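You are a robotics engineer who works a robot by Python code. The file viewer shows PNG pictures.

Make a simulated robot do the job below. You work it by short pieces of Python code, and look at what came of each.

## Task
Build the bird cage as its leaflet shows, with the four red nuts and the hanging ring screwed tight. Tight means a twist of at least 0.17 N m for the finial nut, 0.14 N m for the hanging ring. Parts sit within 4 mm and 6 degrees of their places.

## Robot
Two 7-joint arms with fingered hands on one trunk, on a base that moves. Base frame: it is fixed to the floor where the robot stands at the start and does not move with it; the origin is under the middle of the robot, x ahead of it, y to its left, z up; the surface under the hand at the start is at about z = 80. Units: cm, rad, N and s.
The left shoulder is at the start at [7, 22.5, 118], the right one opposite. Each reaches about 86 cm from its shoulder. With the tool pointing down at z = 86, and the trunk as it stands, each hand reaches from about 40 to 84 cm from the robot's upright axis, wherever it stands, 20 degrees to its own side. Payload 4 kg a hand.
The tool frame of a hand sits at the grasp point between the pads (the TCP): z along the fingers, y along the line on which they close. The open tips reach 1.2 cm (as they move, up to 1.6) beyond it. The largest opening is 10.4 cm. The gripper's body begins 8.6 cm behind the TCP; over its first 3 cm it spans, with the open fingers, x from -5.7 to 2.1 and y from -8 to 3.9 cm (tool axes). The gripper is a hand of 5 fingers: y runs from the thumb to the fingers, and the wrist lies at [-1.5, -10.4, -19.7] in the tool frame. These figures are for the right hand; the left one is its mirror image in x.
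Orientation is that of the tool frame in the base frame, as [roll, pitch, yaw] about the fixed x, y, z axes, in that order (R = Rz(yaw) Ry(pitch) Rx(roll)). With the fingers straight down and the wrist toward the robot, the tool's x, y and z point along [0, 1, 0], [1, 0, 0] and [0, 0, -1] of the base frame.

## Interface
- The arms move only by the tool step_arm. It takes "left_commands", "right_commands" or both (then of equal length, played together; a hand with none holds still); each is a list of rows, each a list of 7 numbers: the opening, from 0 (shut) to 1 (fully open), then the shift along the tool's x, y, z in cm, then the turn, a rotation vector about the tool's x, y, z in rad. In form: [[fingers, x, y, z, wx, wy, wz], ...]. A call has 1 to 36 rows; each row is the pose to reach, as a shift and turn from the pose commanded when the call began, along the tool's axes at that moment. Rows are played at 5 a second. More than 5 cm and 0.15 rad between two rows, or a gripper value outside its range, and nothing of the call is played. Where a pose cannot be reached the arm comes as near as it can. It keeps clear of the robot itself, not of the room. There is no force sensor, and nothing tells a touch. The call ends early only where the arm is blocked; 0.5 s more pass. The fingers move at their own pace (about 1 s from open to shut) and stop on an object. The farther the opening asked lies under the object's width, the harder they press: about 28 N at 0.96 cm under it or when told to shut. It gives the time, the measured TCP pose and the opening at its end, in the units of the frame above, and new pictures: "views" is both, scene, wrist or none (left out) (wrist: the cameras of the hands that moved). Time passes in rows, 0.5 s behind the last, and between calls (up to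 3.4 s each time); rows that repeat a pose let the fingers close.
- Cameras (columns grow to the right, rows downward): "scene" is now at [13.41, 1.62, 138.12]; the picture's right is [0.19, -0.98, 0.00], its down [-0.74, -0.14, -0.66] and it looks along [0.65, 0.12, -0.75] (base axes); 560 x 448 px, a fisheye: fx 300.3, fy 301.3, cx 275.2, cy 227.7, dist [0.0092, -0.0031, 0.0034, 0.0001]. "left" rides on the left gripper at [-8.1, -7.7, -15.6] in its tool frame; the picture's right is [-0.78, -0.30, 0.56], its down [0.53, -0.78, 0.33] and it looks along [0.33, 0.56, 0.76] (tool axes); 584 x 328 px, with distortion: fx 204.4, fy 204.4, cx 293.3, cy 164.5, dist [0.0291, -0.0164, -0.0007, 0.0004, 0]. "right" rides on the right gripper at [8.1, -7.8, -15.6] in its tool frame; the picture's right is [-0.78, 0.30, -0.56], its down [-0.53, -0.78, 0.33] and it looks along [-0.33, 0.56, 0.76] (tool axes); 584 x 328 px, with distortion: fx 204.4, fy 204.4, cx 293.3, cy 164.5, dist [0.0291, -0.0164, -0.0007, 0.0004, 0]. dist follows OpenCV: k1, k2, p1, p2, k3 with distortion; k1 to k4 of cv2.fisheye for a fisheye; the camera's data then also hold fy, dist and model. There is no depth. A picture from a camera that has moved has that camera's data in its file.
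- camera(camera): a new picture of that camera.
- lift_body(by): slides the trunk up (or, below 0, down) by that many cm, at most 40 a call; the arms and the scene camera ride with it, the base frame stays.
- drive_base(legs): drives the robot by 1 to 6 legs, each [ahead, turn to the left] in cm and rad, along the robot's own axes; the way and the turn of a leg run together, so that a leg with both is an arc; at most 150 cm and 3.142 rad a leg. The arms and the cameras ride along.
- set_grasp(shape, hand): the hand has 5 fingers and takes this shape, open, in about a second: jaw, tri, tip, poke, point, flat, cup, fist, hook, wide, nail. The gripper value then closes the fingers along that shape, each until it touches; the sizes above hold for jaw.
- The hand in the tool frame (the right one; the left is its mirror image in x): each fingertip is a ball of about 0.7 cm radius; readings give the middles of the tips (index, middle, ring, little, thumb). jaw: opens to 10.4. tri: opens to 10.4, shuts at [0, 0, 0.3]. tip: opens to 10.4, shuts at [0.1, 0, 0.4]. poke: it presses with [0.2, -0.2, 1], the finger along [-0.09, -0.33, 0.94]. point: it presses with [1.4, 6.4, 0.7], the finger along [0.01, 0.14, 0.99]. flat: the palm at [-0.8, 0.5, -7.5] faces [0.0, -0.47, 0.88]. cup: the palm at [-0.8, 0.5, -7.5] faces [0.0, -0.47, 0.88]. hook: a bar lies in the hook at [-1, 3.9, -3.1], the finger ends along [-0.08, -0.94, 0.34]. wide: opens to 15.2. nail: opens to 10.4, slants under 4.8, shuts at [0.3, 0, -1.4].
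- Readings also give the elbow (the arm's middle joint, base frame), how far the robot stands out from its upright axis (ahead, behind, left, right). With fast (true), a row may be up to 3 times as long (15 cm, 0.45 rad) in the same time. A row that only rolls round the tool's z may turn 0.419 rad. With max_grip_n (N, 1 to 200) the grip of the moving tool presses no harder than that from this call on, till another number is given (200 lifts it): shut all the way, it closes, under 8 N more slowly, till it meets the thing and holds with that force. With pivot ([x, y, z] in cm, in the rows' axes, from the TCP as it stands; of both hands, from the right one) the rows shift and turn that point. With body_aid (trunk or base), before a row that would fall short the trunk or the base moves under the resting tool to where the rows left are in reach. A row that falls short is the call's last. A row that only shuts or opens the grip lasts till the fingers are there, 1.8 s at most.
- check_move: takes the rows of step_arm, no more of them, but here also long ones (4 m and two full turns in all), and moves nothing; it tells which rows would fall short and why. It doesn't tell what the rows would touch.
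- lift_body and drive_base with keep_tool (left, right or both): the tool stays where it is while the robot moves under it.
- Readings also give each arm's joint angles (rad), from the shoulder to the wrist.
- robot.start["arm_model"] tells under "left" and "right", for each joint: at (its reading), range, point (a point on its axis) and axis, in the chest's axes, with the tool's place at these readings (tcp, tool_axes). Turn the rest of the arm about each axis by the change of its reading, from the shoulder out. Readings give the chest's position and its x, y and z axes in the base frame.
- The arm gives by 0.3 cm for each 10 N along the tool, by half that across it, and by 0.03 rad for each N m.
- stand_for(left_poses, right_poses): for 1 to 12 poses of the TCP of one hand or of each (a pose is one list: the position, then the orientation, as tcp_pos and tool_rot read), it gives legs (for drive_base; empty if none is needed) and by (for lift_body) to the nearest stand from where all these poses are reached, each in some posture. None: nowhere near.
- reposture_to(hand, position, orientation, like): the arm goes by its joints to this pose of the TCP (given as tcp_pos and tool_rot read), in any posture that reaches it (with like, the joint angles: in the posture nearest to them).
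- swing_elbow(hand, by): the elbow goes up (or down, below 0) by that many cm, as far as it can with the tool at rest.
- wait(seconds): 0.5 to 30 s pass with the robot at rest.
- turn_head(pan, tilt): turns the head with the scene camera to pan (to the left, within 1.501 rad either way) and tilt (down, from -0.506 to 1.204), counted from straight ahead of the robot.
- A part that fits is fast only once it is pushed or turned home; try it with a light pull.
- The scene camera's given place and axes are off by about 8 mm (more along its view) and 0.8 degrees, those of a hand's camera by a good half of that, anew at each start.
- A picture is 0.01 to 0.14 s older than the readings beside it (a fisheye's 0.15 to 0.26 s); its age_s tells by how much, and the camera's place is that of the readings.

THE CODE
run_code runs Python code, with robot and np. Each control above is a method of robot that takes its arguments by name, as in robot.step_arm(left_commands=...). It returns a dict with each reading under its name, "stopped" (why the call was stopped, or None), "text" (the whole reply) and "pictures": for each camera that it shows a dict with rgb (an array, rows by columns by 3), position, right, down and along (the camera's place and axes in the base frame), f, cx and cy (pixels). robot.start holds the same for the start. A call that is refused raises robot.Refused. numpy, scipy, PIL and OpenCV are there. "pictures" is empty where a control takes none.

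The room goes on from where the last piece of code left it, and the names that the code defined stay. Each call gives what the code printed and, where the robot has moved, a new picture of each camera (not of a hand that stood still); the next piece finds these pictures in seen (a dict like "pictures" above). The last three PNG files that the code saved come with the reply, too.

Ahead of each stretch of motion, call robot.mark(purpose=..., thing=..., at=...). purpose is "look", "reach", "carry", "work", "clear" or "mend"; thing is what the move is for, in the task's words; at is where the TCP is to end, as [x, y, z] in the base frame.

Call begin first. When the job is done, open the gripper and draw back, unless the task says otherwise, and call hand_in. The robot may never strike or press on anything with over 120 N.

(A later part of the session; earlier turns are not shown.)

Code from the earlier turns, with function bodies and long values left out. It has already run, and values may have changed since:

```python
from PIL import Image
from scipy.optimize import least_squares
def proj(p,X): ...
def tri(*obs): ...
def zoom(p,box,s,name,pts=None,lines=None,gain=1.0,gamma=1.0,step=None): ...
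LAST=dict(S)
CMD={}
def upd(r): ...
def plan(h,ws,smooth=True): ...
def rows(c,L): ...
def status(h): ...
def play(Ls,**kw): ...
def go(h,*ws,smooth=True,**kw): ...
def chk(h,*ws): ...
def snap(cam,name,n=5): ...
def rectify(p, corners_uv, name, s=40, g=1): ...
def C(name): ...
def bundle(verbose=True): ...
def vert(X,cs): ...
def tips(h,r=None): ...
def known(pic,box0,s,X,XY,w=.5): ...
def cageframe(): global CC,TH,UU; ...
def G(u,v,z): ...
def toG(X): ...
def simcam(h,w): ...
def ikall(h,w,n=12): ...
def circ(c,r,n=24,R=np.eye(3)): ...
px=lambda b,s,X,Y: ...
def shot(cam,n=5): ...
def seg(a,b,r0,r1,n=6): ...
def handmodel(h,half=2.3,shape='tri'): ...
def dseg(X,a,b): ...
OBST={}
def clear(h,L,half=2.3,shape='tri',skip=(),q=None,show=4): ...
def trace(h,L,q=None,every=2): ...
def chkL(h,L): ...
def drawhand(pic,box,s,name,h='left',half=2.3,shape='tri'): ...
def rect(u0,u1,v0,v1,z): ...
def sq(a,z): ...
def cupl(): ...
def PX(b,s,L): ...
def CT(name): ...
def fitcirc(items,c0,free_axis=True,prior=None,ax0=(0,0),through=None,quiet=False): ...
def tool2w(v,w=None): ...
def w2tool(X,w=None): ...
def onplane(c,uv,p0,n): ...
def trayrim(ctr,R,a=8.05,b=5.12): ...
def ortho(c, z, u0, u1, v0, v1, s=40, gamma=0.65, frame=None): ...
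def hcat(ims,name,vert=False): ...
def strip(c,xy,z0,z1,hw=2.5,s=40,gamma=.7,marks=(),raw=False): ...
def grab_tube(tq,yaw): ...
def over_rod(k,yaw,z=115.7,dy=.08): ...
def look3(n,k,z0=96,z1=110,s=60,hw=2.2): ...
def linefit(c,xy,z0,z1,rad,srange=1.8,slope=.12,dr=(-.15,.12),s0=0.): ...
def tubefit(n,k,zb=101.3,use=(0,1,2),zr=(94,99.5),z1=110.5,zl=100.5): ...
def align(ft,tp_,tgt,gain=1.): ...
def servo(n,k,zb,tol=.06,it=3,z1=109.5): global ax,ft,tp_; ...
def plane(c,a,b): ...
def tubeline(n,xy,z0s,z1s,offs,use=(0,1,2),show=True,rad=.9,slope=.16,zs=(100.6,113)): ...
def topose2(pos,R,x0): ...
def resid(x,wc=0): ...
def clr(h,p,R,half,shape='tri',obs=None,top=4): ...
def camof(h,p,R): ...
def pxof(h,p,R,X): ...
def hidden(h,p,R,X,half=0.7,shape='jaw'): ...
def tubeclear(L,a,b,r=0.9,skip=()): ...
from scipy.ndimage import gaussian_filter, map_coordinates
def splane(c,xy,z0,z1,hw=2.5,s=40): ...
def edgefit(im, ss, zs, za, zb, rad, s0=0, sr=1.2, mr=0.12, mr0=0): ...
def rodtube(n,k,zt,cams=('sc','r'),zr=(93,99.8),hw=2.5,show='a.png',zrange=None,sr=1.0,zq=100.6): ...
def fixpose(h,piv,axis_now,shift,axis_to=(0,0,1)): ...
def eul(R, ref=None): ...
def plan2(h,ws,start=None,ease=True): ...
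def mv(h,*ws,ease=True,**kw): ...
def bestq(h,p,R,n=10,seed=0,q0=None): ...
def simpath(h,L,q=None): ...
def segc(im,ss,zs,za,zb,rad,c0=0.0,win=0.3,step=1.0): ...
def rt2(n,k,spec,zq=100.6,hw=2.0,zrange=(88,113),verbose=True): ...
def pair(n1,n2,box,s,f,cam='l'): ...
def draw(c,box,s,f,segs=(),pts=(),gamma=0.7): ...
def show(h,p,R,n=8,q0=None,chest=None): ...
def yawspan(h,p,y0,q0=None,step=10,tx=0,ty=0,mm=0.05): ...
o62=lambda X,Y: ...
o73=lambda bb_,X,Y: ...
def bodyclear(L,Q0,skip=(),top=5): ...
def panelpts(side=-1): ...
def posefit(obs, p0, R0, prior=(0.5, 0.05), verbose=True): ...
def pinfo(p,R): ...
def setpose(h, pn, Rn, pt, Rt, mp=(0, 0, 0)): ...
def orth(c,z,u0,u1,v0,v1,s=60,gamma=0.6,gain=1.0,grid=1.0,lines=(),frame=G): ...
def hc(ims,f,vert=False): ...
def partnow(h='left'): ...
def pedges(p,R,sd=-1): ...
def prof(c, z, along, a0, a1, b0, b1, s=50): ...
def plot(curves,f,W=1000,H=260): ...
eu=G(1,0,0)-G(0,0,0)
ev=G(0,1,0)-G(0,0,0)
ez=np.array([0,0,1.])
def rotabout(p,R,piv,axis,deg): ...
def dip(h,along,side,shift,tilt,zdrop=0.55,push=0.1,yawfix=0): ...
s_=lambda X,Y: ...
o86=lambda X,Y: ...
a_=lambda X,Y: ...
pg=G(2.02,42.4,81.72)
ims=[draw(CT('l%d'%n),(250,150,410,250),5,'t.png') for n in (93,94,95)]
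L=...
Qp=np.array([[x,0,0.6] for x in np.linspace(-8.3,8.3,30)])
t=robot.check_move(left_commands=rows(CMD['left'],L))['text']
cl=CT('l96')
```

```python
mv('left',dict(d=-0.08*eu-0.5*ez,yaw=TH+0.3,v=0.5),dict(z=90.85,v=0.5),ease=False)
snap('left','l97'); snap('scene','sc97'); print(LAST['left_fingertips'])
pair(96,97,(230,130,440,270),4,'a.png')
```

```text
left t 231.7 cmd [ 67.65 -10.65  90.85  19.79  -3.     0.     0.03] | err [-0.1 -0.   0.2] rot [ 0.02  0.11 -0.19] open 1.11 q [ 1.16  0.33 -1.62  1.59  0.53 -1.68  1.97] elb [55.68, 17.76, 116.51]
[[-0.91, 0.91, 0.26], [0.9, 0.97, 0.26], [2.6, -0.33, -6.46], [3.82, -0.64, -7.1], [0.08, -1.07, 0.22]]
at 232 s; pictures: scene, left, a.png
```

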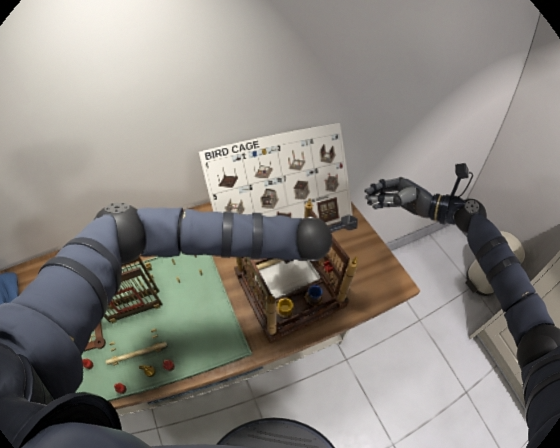

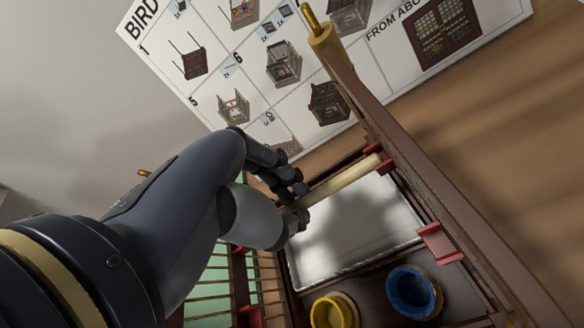

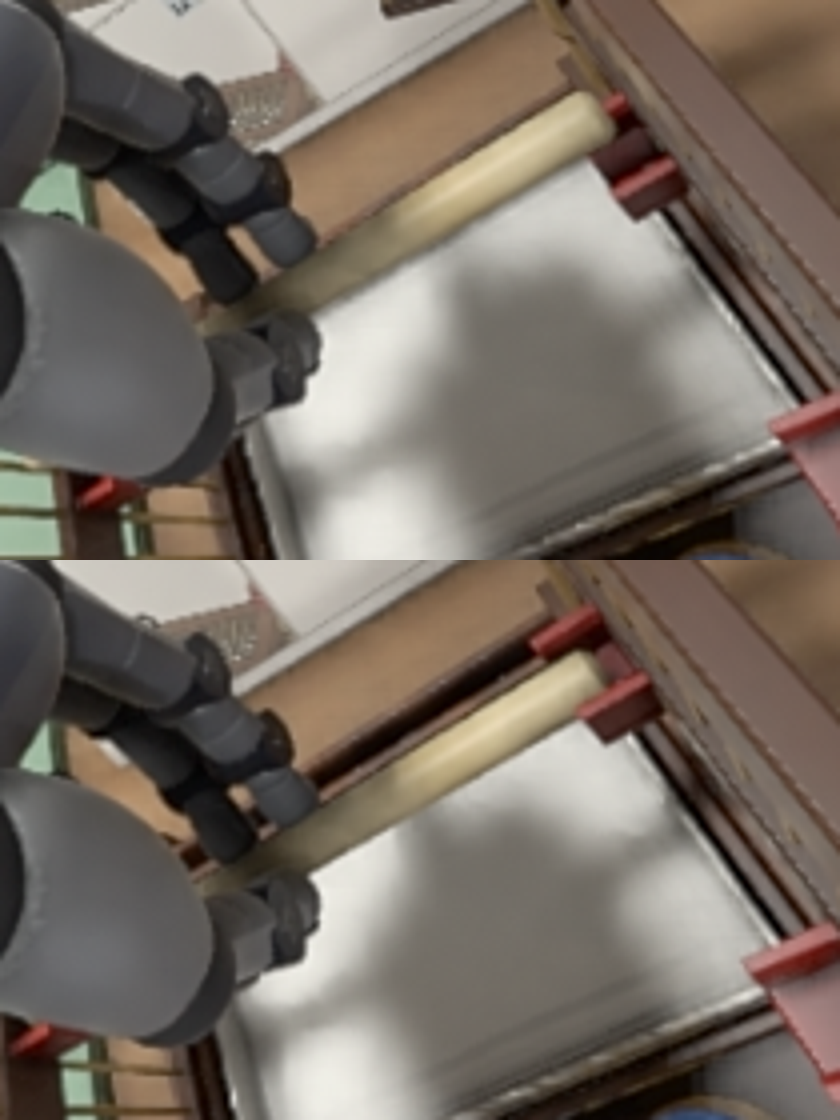

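```python
robot.mark(purpose='clear',thing='perch',at=list(map(float,G(3.4,0,102))))
mv('left',dict(z=90.62,n=1),dict(o=0.2,n=3),dict(z=102,v=2.5),ease=False)
snap('left','l98'); snap('scene','sc98')
zoom(CT('l98'),(250,130,450,300),5,'a.png',gamma=0.7)
ims=[draw(CT('l92'),(345,265,505,328),6,'t.png',gamma=0.8),draw(CT('l95'),(340,265,500,328),6,'t.png',gamma=0.8)]; hc(ims,'b.png',True)
zoom(CT('l68'),(240,260,305,318),14,'c.png',gamma=0.8)
```

```text
left t 234.3 cmd [ 67.65 -10.65 102.    19.79  -3.     0.     0.2 ] | err [0.07 0.01 0.1 ] rot [ 0.13 -0.03 -0.13] open 2.25 q [ 1.32  0.37 -1.51  1.74  0.68 -1.86  1.91] elb [57.33, 18.23, 121.25]
at 234 s; pictures: scene, left, t.png, b.png, c.png
```

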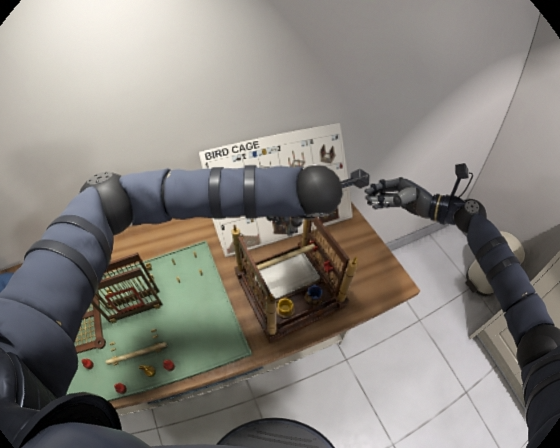

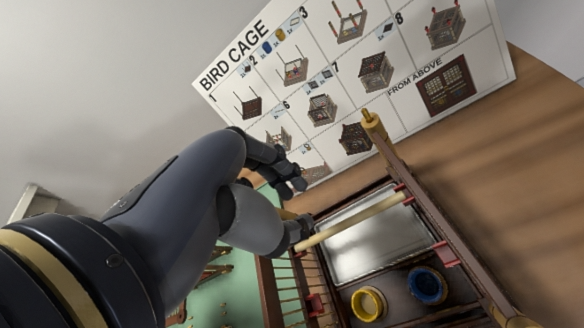

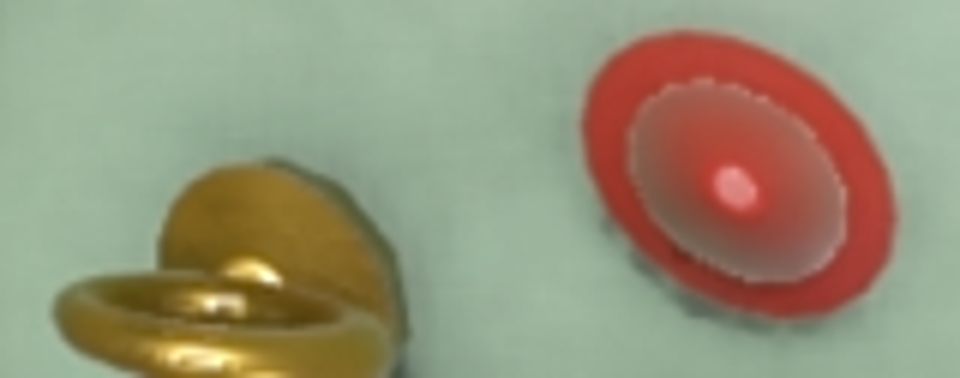

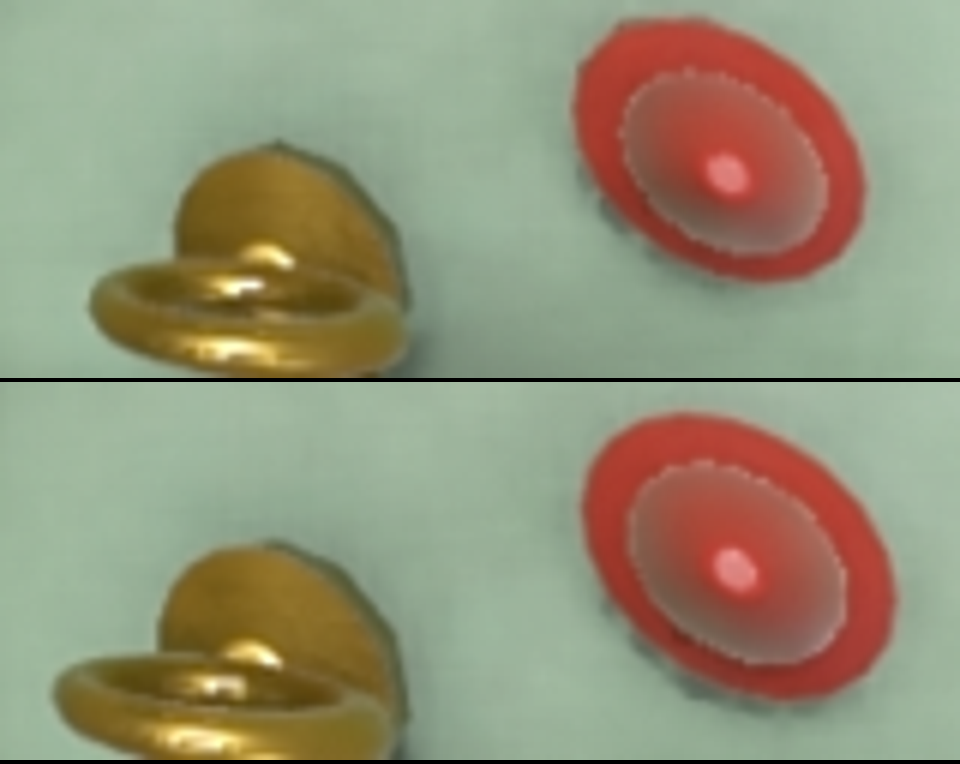

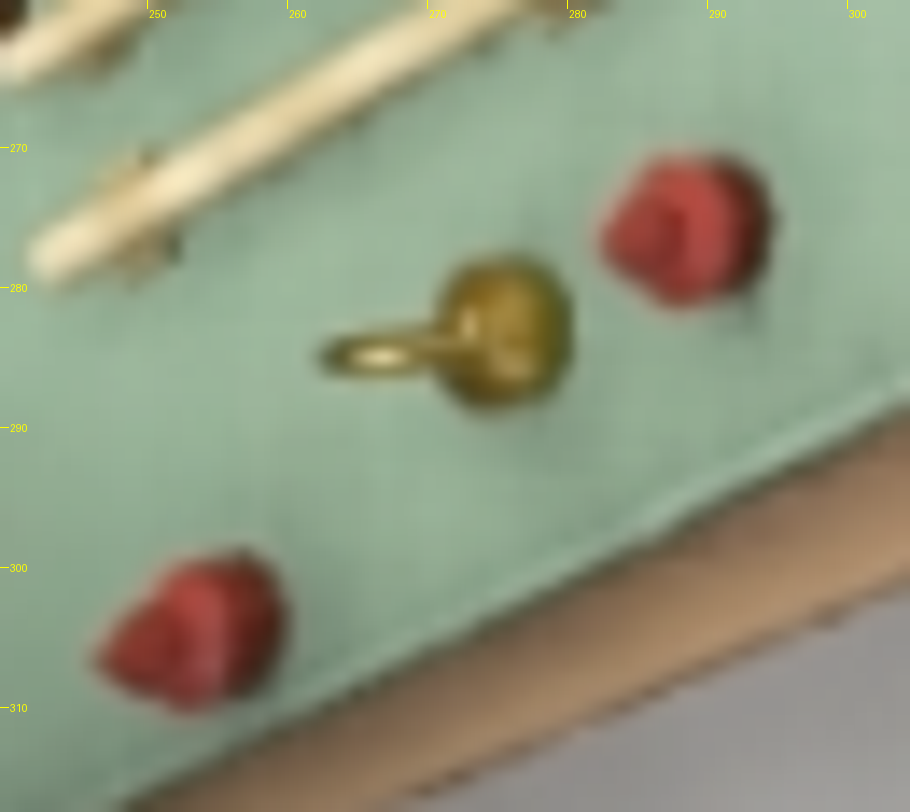

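```python
items=[(CT('l92'),[px((345,265),6,*p) for p in ((108,303),(388,328),(235,352),(245,285),(160,338),(330,356))]),
       (CT('l95'),[px((340,265),6,*p) for p in ((72,311),(372,335),(195,360),(225,305))]),
       (CT('l87'),[px((275,95),16,*p) for p in ((320,385),(345,335),(400,308),(470,325),(512,385),(440,443),(370,435))]),
       (CT('l68'),[px((240,260),14,*p) for p in ((335,357),(400,355))])]
def ringpts(x,n=90):
    t=np.linspace(0,2*np.pi,n); return x[:3]+x[3]*(np.cos(t)[:,None]*np.array([np.cos(x[4]),np.sin(x[4]),0])+np.sin(t)[:,None]*ez)
def fr_(x):
    r=[]
    for c,uvs in items:
        Q=proj(c,ringpts(x,400))
        for uv in uvs: r.append(np.linalg.norm(Q-uv,axis=1).min())
    return np.array(r)
best=min((least_squares(fr_,np.r_[G(-7.4,40,84.5),1.3,a],diff_step=1e-4) for a in (-1.2,-0.6,0,0.6,1.2)),key=lambda s:s.cost)
RING=best.x; print(toG(RING[:3]),RING[:3],RING[3],np.degrees(RING[4]),best.fun.round(1))
n4=tri((CT('l92'),px((345,265),6,728,174)),(CT('l68'),px((240,260),14,603,240)),(CT('l87'),px((275,95),16,115,573))); print('n4 tip',n4[0],toG(n4[0]),n4[1])
hc([orth(CT('l92'),82.3,-9.5,-4,31,42.5,80,gamma=0.8,grid=0.5)],'b.png')
zoom(CT('l98'),(270,170,430,270),6,'a.png',gamma=0.7)
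```

```text
[-7.52 40.08 84.09] [43.99 23.55 84.09] 1.4708679892450762 88.00082234445401 [0.6 0.1 0.1 0.1 0.5 0.5 0.6 0.7 0.2 0.2 1.  0.2 0.6 0.2 0.3 0.5 0.8 0.3 0. ]
n4 tip [45.46 18.8  84.67] [-7.71 35.12 84.67] [array([-1.5,  0.8]), array([ 0.1, -0. ]), array([-0.2,  0.2])]
at 234 s; pictures: b.png, a.png
```

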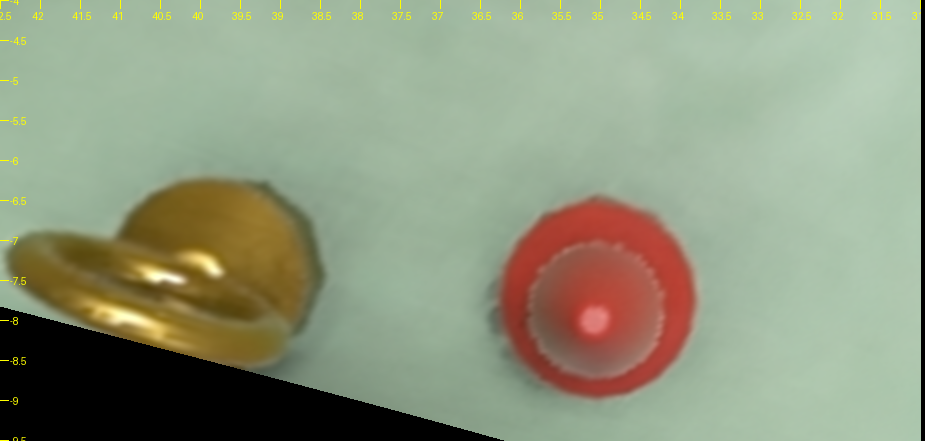

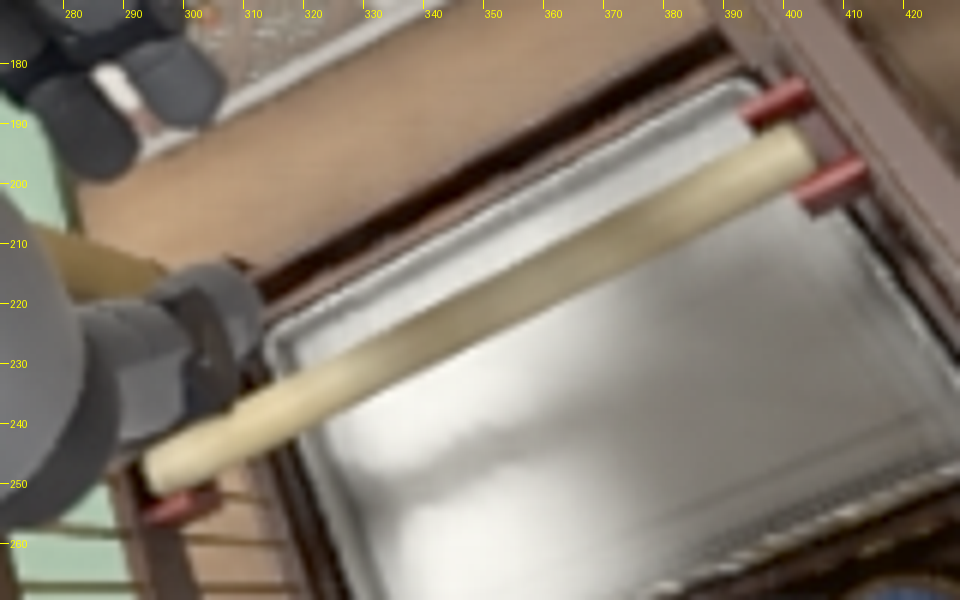

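```python
cl=CT('l98')
hc([orth(cl,91.1,-5.5,6,-10,10,50,gamma=0.7,lines=[(G(3.17,8.25,90.03),G(3.4,-8.35,90.03),'cyan'),(G(3.17,8.25,91.7),G(3.4,-8.35,90.03),'red')])],'a.png')
draw(C('sc98'),(235,225,335,300),10,'b.png',[(G(3.3,8.25,90.03),G(3.45,-8.35,90.03)),(G(3.3,8.25,91.7),G(3.45,-8.35,90.03),'red')])
```

```text
at 234 s; pictures: a.png, b.png
```

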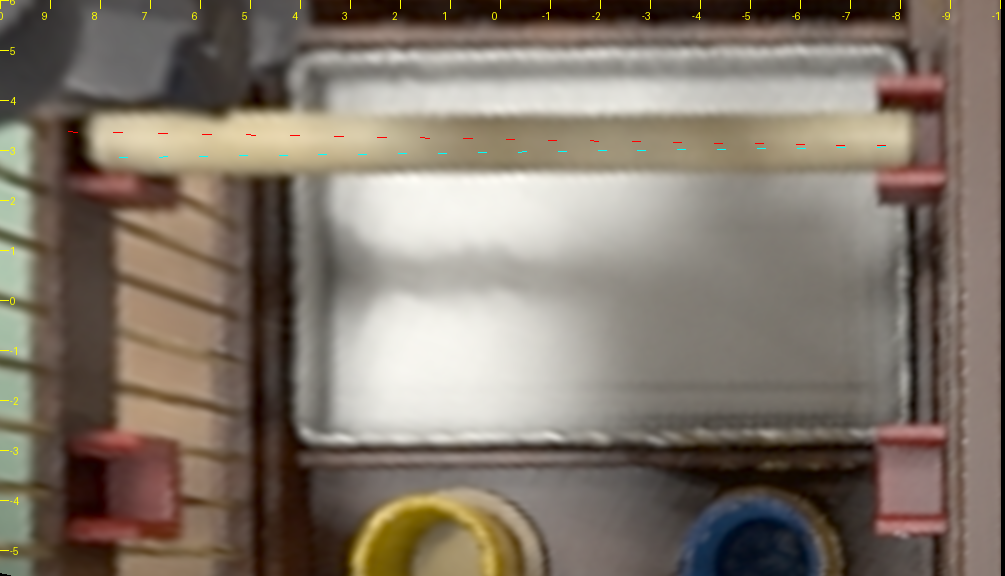

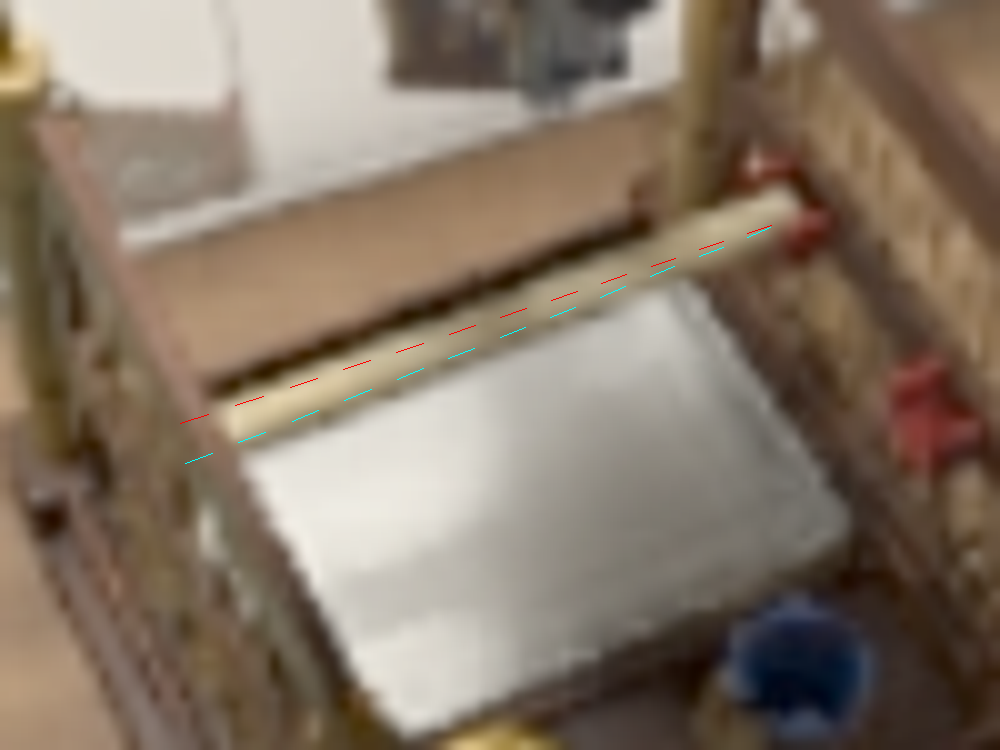

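```python
del OBST['ring']
Q=ringpts(RING,13)
for i in range(12): OBST['ring_%d'%i]=(Q[i],Q[i+1],0.28)
OBST['ring_b']=(np.r_[RING[:2],81],np.r_[RING[:2],81.6],1.2)
OBST['perchF']=(G(3.3,8.3,90.05),G(3.4,-8.3,90.05),0.58)
pg=G(-1.99,42.9,81.7)
L=plan2('left',[dict(p=G(3.5,14,103),v=4),dict(p=G(3.5,21,101),v=3.5),dict(p=G(2.2,29,94.5),v=3.5),dict(p=G(0,38,88.5),v=3.5),dict(p=pg+[0,0,3],yaw=TH-1.2,o=0.2,v=2.5)])
L2=plan2('left',[dict(p=pg,v=1)],start=L[-1])
clear('left',list(L)+list(L2),1.05,'tri'); t=robot.check_move(left_commands=rows(CMD['left'],L))['text']; print(t)
if t.startswith('every row'):
    robot.mark(purpose='reach',thing='perch',at=list(map(float,pg)))
    play({'left':L+[L[-1]]}); snap('left','l99'); cl=CT('l99')
    hc([orth(cl,81.4,-9.5,1,32,53,48,gamma=0.9)],'a.png')
    plot([('right',prof(cl,81.4,'v',34.6,35.3,-3.4,-0.6)),('mid',prof(cl,81.4,'v',39,41,-3.4,-0.6))],'b.png',H=190)
```

```text
ik err 0.0 margin 0.07 q [ 0.39  1.43 -1.68  2.23 -0.3  -1.22  2.31] elbow [ 37.19  47.7  122.97] [('ring', 0.9, 17, (0.0, -4.0, -5.0)), ('pL', 3.4, 1, (1.0, 1.0, 0.0)), ('w1', 3.9, 8, (5.0, 3.0, -4.0)), ('rodFL', 4.4, 1, (1.0, 1.0, 0.0))]
every row is in reach
left fingertips at the last pose, as now bent (base frame): [[50.2, 27.8, 84.6], [49.6, 29.5, 84.5], [46.5, 30.2, 90.4], [46.1, 31.2, 91.0], [46.6, 27.6, 84.5]]
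left t 238.2 cmd [48.26 28.05 84.7  18.29 -3.    0.    0.2 ] | err [ 0.11 -0.    0.17] rot [ 0.06 -0.18 -0.06] open 2.25 q [ 0.66  1.5  -1.91  2.33 -0.26 -1.24  2.29] elb [36.82, 48.36, 125.26]
at 238 s; pictures: scene, left, a.png, b.png
```

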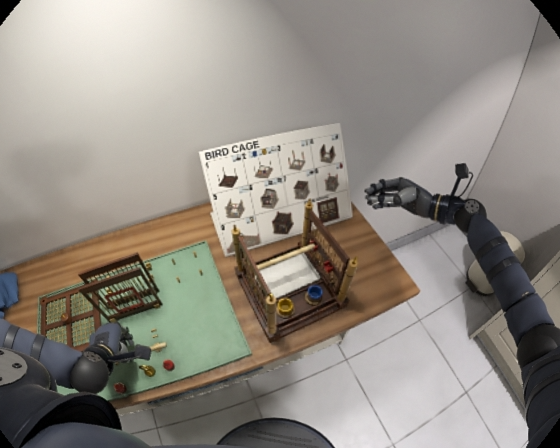

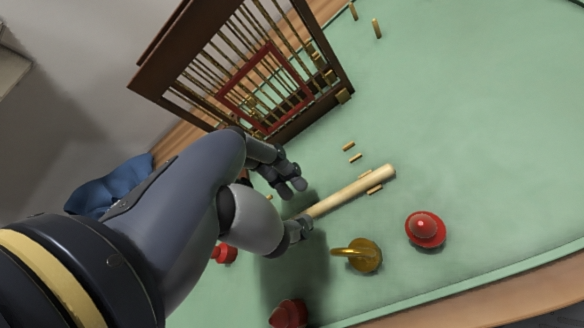

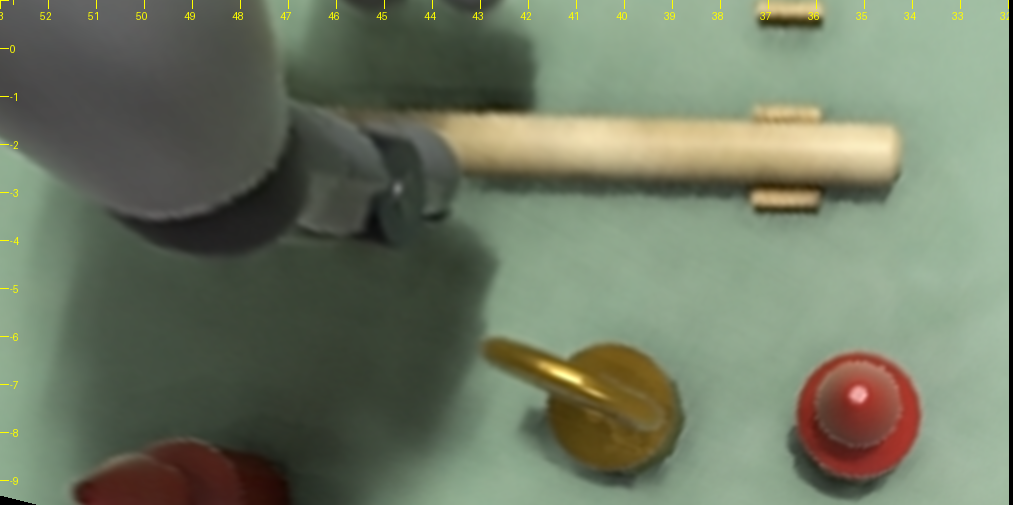

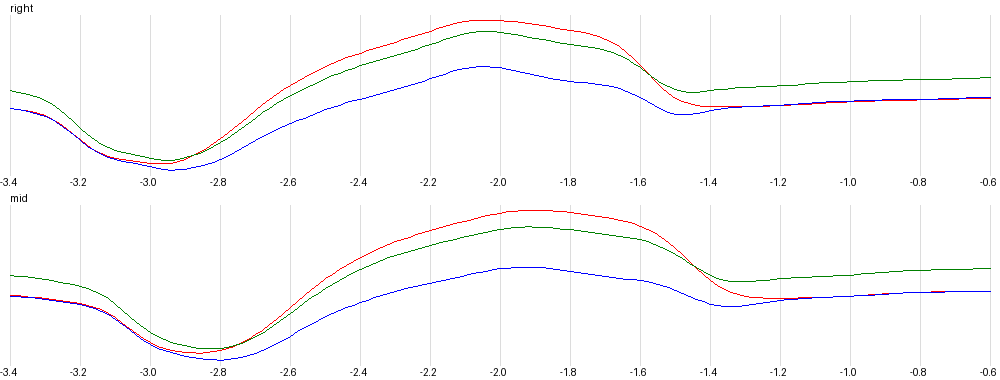

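```python
pg=G(-2.0,42.9,81.7)
mv('left',dict(p=pg,yaw=TH-1.4,v=1.0),dict(o=0.03),dict(n=2),max_grip_n=6,ease=False); print(LAST['left_fingertips'])
if 0.8<LAST['left_opening']<1.4:
    L=plan2('left',[dict(d=[0,0,2.4],v=0.8),dict(p=G(0,38,88.5),v=3),dict(p=G(2.2,29,94.5),v=3.3),dict(p=G(3,20.5,101.6),yaw=TH,v=3.3),dict(p=G(-2.5,5,102.5),v=3.5),dict(p=G(-3.65,0.22,100.5),yaw=TH+0.3,v=2),dict(z=93.0,v=1.8)])
    bodyclear(L[2:],Qp-[0.3,0,0]); clear('left',L,0.6,'tri'); t=robot.check_move(left_commands=rows(CMD['left'],L))['text']; print(t)
    if t.startswith('every row'):
        robot.mark(purpose='carry',thing='perch',at=list(map(float,G(-3.65,0.22,90.6))))
        play({'left':L+[L[-1]]}); snap('left','l100'); snap('scene','sc100'); print(LAST['left_fingertips']); cl=CT('l100')
        hc([orth(cl,91.1,-6.5,6,-10,10,50,gamma=0.7),orth(cl,92.4,-5.5,-1.5,-10,10,50,gamma=0.7)],'a.png',True)
        plot([('right brackets z91.1',prof(cl,91.1,'v',-8.8,-8.55,-5.2,5.4)),('left brackets',prof(cl,91.1,'v',7.8,8.5,-5.2,5.4)),('perch right',prof(cl,92.4,'v',-7,-6,-5,-2.4)),('perch mid',prof(cl,92.4,'v',-3,-2,-5,-2.4))],'b.png',W=1300,H=200)
```

```text
left t 240.4 cmd [48.25 28.05 81.7  18.09 -3.    0.    0.03] | err [-0.03 -0.07  0.28] rot [-0.05 -0.03  0.25] open 1.34 q [ 0.67  1.42 -1.97  2.23 -0.29 -1.23  2.35] elb [38.29, 47.52, 123.54]
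[[-0.76, 1.16, 0.29], [0.9, 1.07, 0.25], [2.51, -0.69, -6.52], [3.58, -0.57, -6.96], [0.0, -1.14, 0.26]]
[('pR', (0.4, 18)), ('pL', (0.6, 20)), ('n4', (4.7, 0)), ('ring', (4.9, 0)), ('n2', (5.0, 0))]
ik err 0.31 margin 0.01 q [ 1.31  0.24 -1.82  1.73  0.71 -1.75  2.24] elbow [ 56.66  13.87 120.56] [('ring', 1.6, 0, (0.0, -3.0, -5.0)), ('pL', 3.0, 15, (1.0, 1.0, 0.0)), ('w1', 3.9, 7, (5.0, 3.0, -4.0)), ('rodNL', 4.7, 23, (3.0, -4.0, -12.0))]
every row is in reach
left fingertips at the last pose, as now bent (base frame): [[62.2, -13.0, 92.9], [61.6, -11.4, 92.9], [59.2, -10.6, 99.6], [58.8, -9.6, 100.1], [59.9, -13.0, 92.9]]
left t 246.6 cmd [ 60.94 -12.74  93.    19.79  -3.     0.     0.03] | err [-0.1   0.17  0.  ] rot [ 0.21 -0.06  0.1 ] open 0.93 q [ 1.4   0.21 -1.92  1.75  0.8  -1.7   2.31] elb [57.24, 12.8, 123.33]
[[-0.93, 1.1, 0.41], [0.83, 0.95, 0.3], [2.54, -0.53, -6.6], [3.7, -0.66, -6.99], [-0.15, -1.17, 0.34]]
at 247 s; pictures: scene, left, a.png, b.png
```

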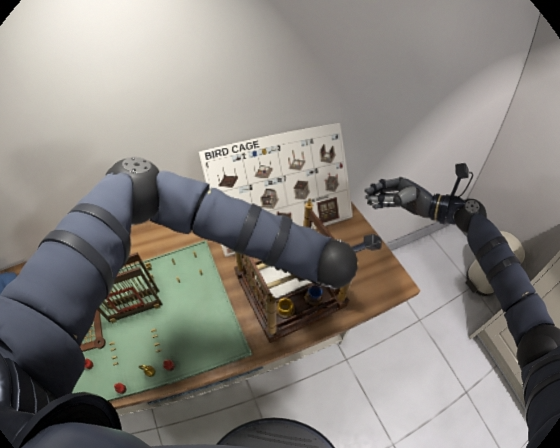

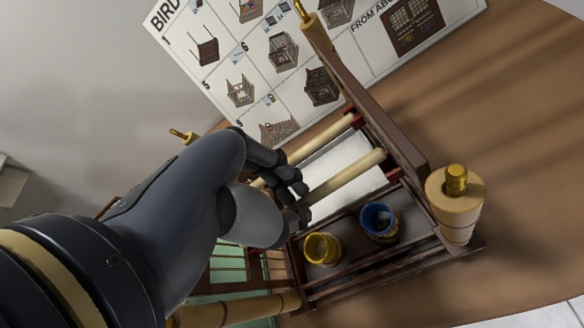

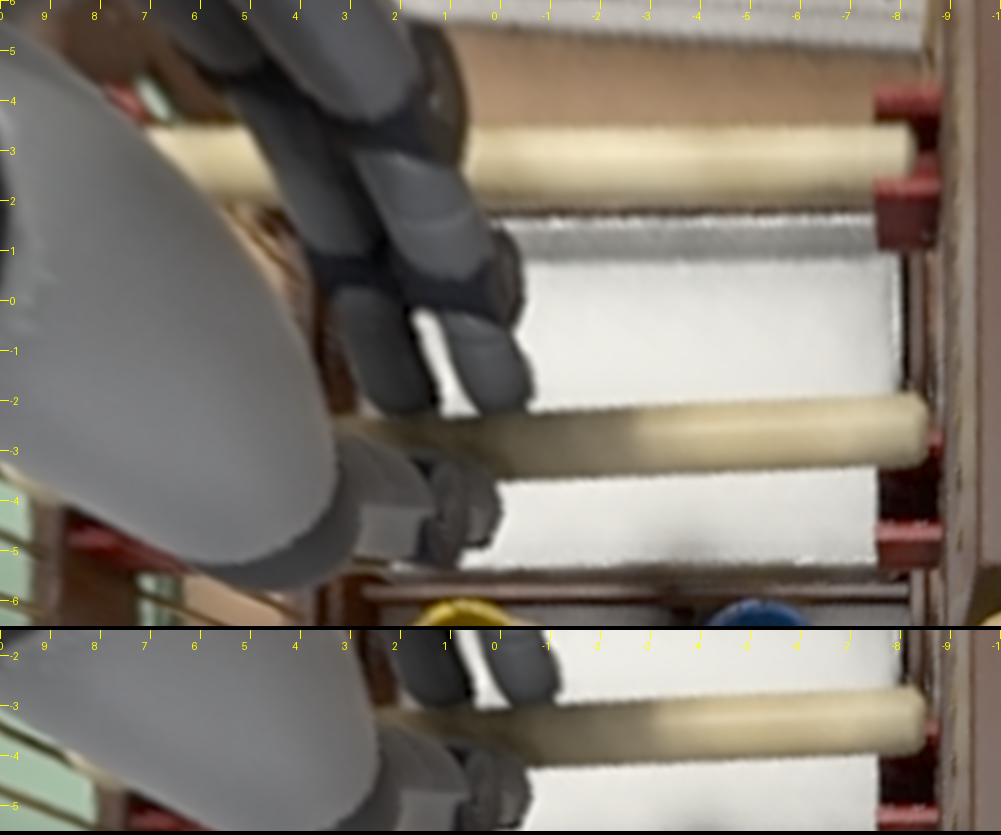

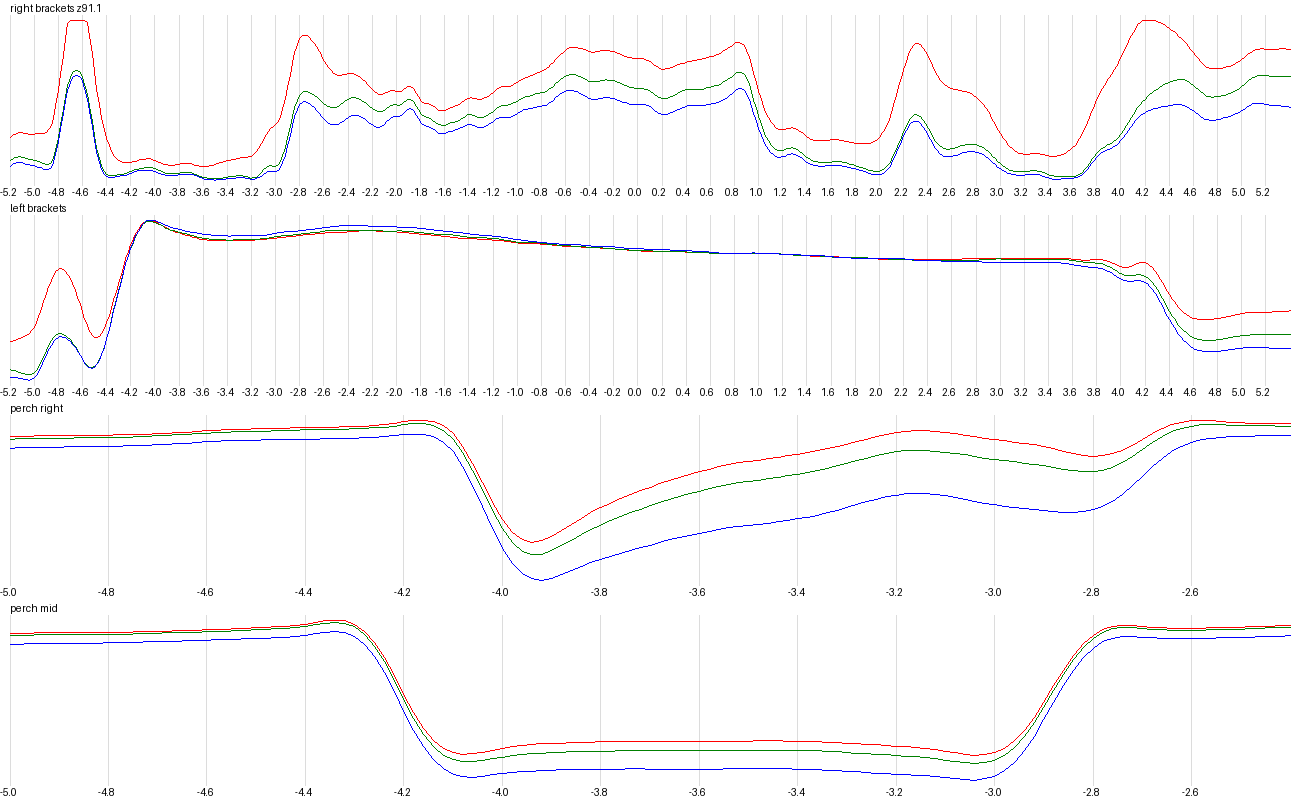

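```python
mv('left',dict(d=-0.13*eu+0.1*ev-0.4*ez,yaw=TH+0.3-1.95,v=0.4,n=2),dict(z=91.5,v=0.5),ease=False)
snap('left','l101'); cl=CT('l101'); print(LAST['left_fingertips'])
hc([orth(cl,91.1,-6.5,0,-10,10,50,gamma=0.7)],'a.png',True)
pair(100,101,(230,130,440,270),4,'b.png')
```

```text
left t 248.0 cmd [ 60.78 -12.69  91.5   17.84  -3.     0.     0.03] | err [0.05 0.01 0.13] rot [0.17 0.04 0.04] open 0.87 q [ 1.39  0.21 -1.95  1.73  0.77 -1.66  2.31] elb [57.13, 12.78, 122.57]
[[-0.74, 1.03, 0.39], [0.79, 1.03, 0.26], [2.54, -0.53, -6.6], [3.7, -0.66, -6.99], [-0.15, -1.17, 0.34]]
at 248 s; pictures: scene, left, a.png, b.png
```

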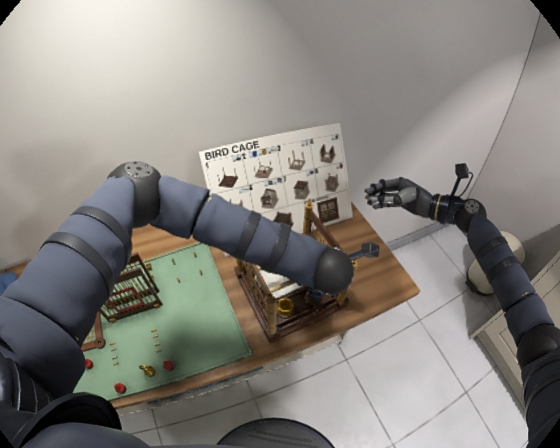

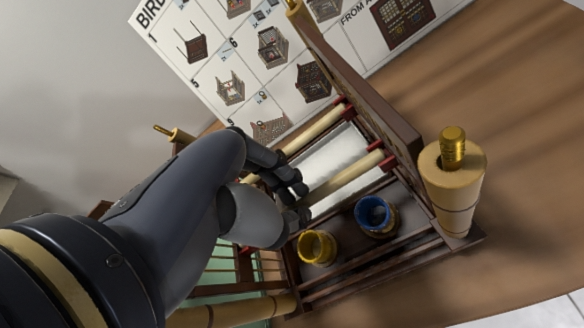

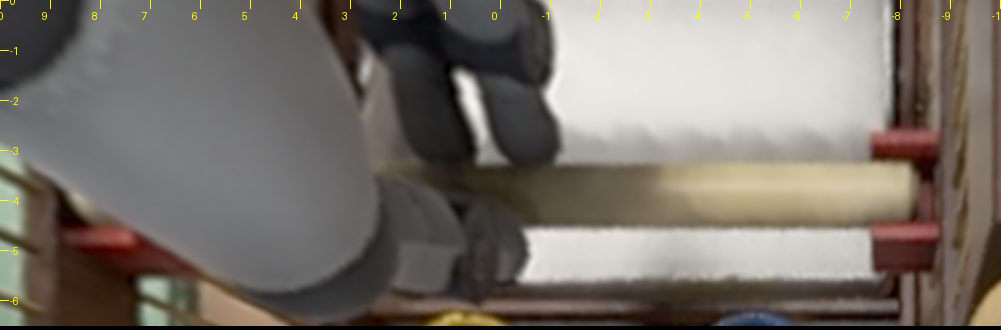

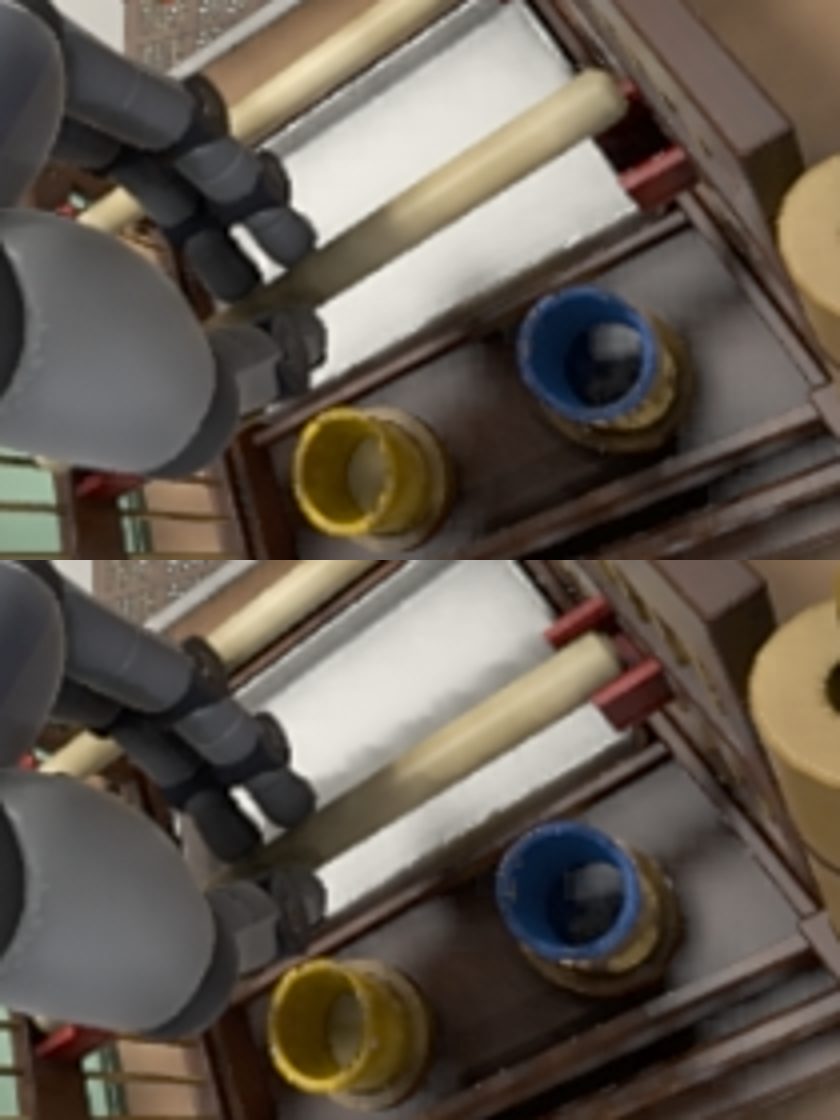

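```python
mv('left',dict(z=90.65,v=0.45),ease=False)
robot.mark(purpose='clear',thing='perch',at=list(map(float,G(-3.7,0.3,103))))
mv('left',dict(o=0.2,n=3),dict(z=103,v=2.5),ease=False)
snap('left','l102'); snap('scene','sc102'); cl=CT('l102')
hc([orth(cl,91.1,-6,6,-10,10,50,gamma=0.7),orth(cl,98.2,-11,11,-11,11,40,gamma=0.7)],'a.png',True)
OBST['perchN']=(G(-3.7,8.3,90.05),G(-3.6,-8.3,90.05),0.58)
```

```text
left t 248.9 cmd [ 60.78 -12.69  90.65  17.84  -3.     0.     0.03] | err [-0.05 -0.    0.36] rot [ 0.   -0.19  0.04] open 0.87 q [ 1.38  0.21 -1.96  1.72  0.76 -1.65  2.31] elb [57.21, 12.71, 122.11]
left t 251.4 cmd [ 60.78 -12.69 103.    17.84  -3.     0.     0.2 ] | err [-0.08  0.15  0.23] rot [0.17 0.04 0.1 ] open 2.04 q [ 1.57  0.27 -1.79  1.88  0.95 -1.8   2.23] elb [58.26, 14.43, 129.19]
at 251 s; pictures: scene, left, a.png
```

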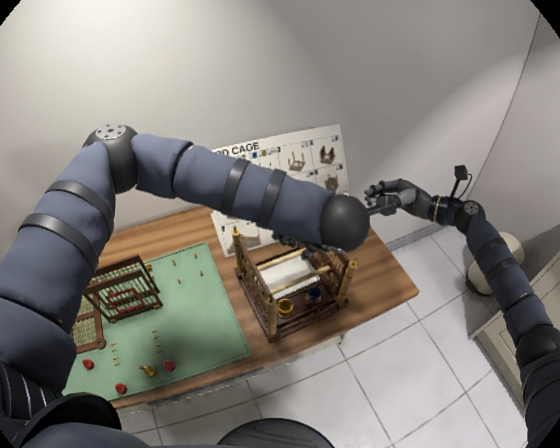

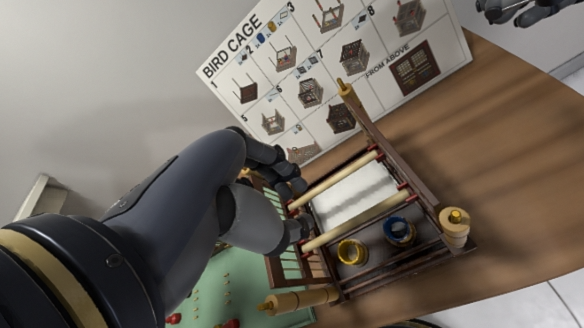

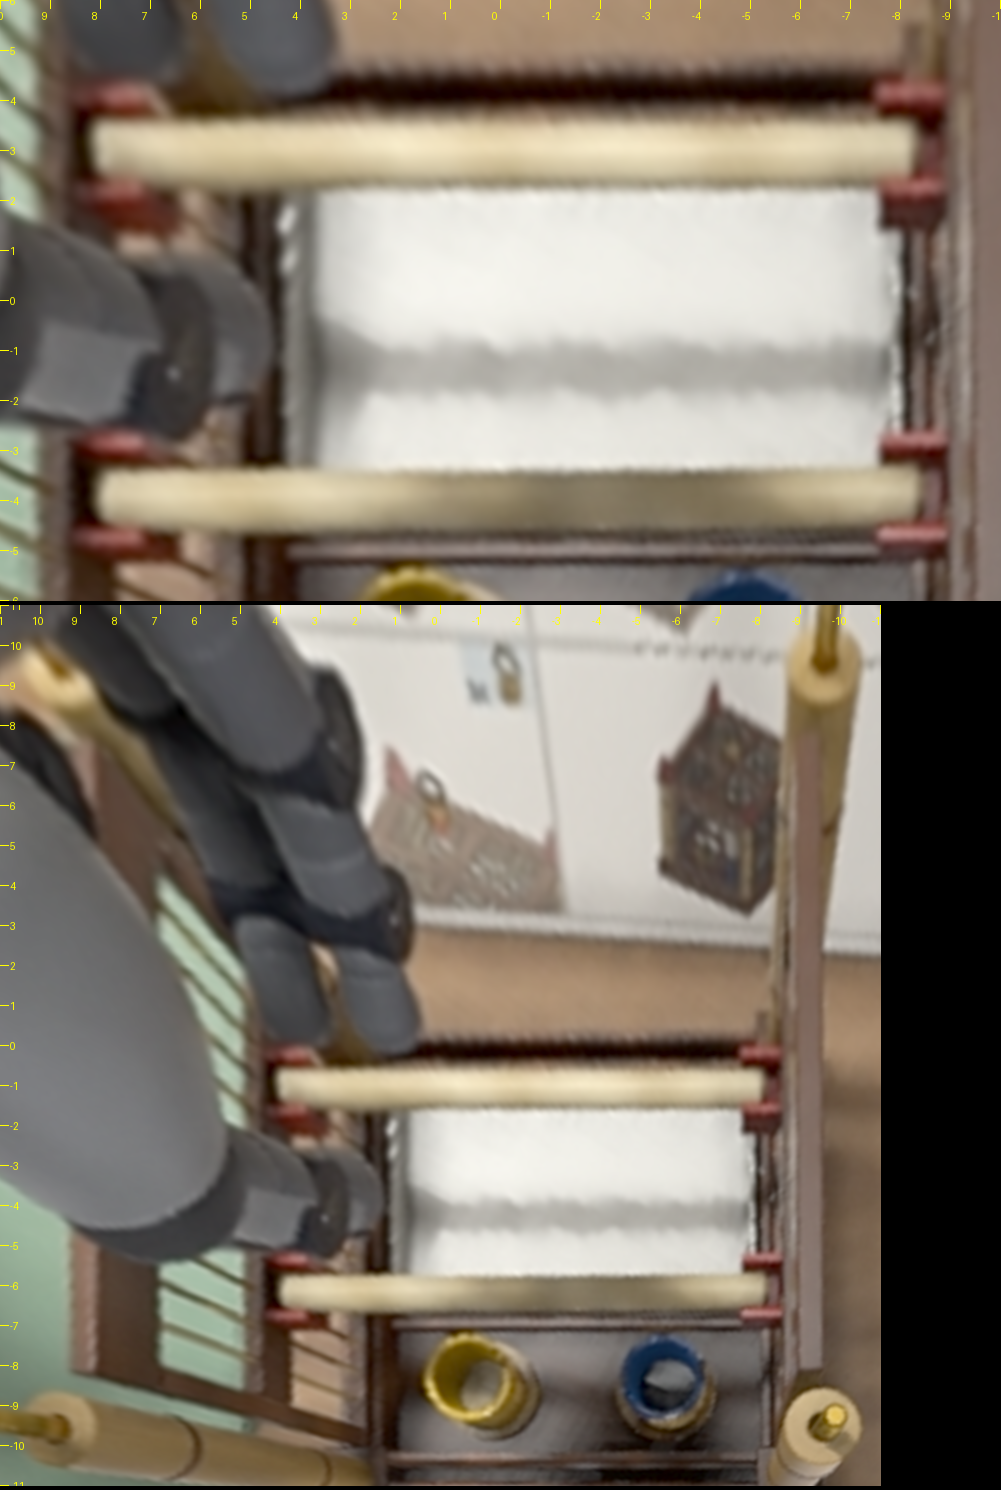

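```python
def faceview(c,u,s=50,v0=31,v1=49.5,z0=80.5,z1=98.5,gamma=0.55):
    vs=np.arange(v1,v0,-1/s); zs=np.arange(z1,z0,-1/s); Vg,Zg=np.meshgrid(vs,zs)
    X=G(u,0,0)+Vg.ravel()[:,None]*ev+Zg.ravel()[:,None]*ez+((Vg.ravel()-40)*0.02)[:,None]*eu; uv=proj(c,X)
    im=np.stack([map_coordinates(c['rgb'][...,k].astype(float),[uv[:,1],uv[:,0]],order=3,mode='constant') for k in range(3)],-1).reshape(Vg.shape+(3,))
    return Image.fromarray((255*(np.clip(im,0,255)/255)**gamma).astype(np.uint8))
hc([faceview(CT('l99'),9.6,36),faceview(CT('l92'),9.6,36)],'a.png')
hc([faceview(CT('l87'),10.2,36),faceview(CT('l84'),10.2,36)],'b.png')
hc([draw(CT('l67'),(215,270,350,328),7,'t.png',gamma=0.6),draw(CT('l73'),(340,290,490,328),7,'t.png',gamma=0.6),draw(CT('l57'),(200,270,310,328),8,'t.png',gamma=0.6)],'c.png',True)
```

```text
at 251 s; pictures: b.png, t.png, c.png
```

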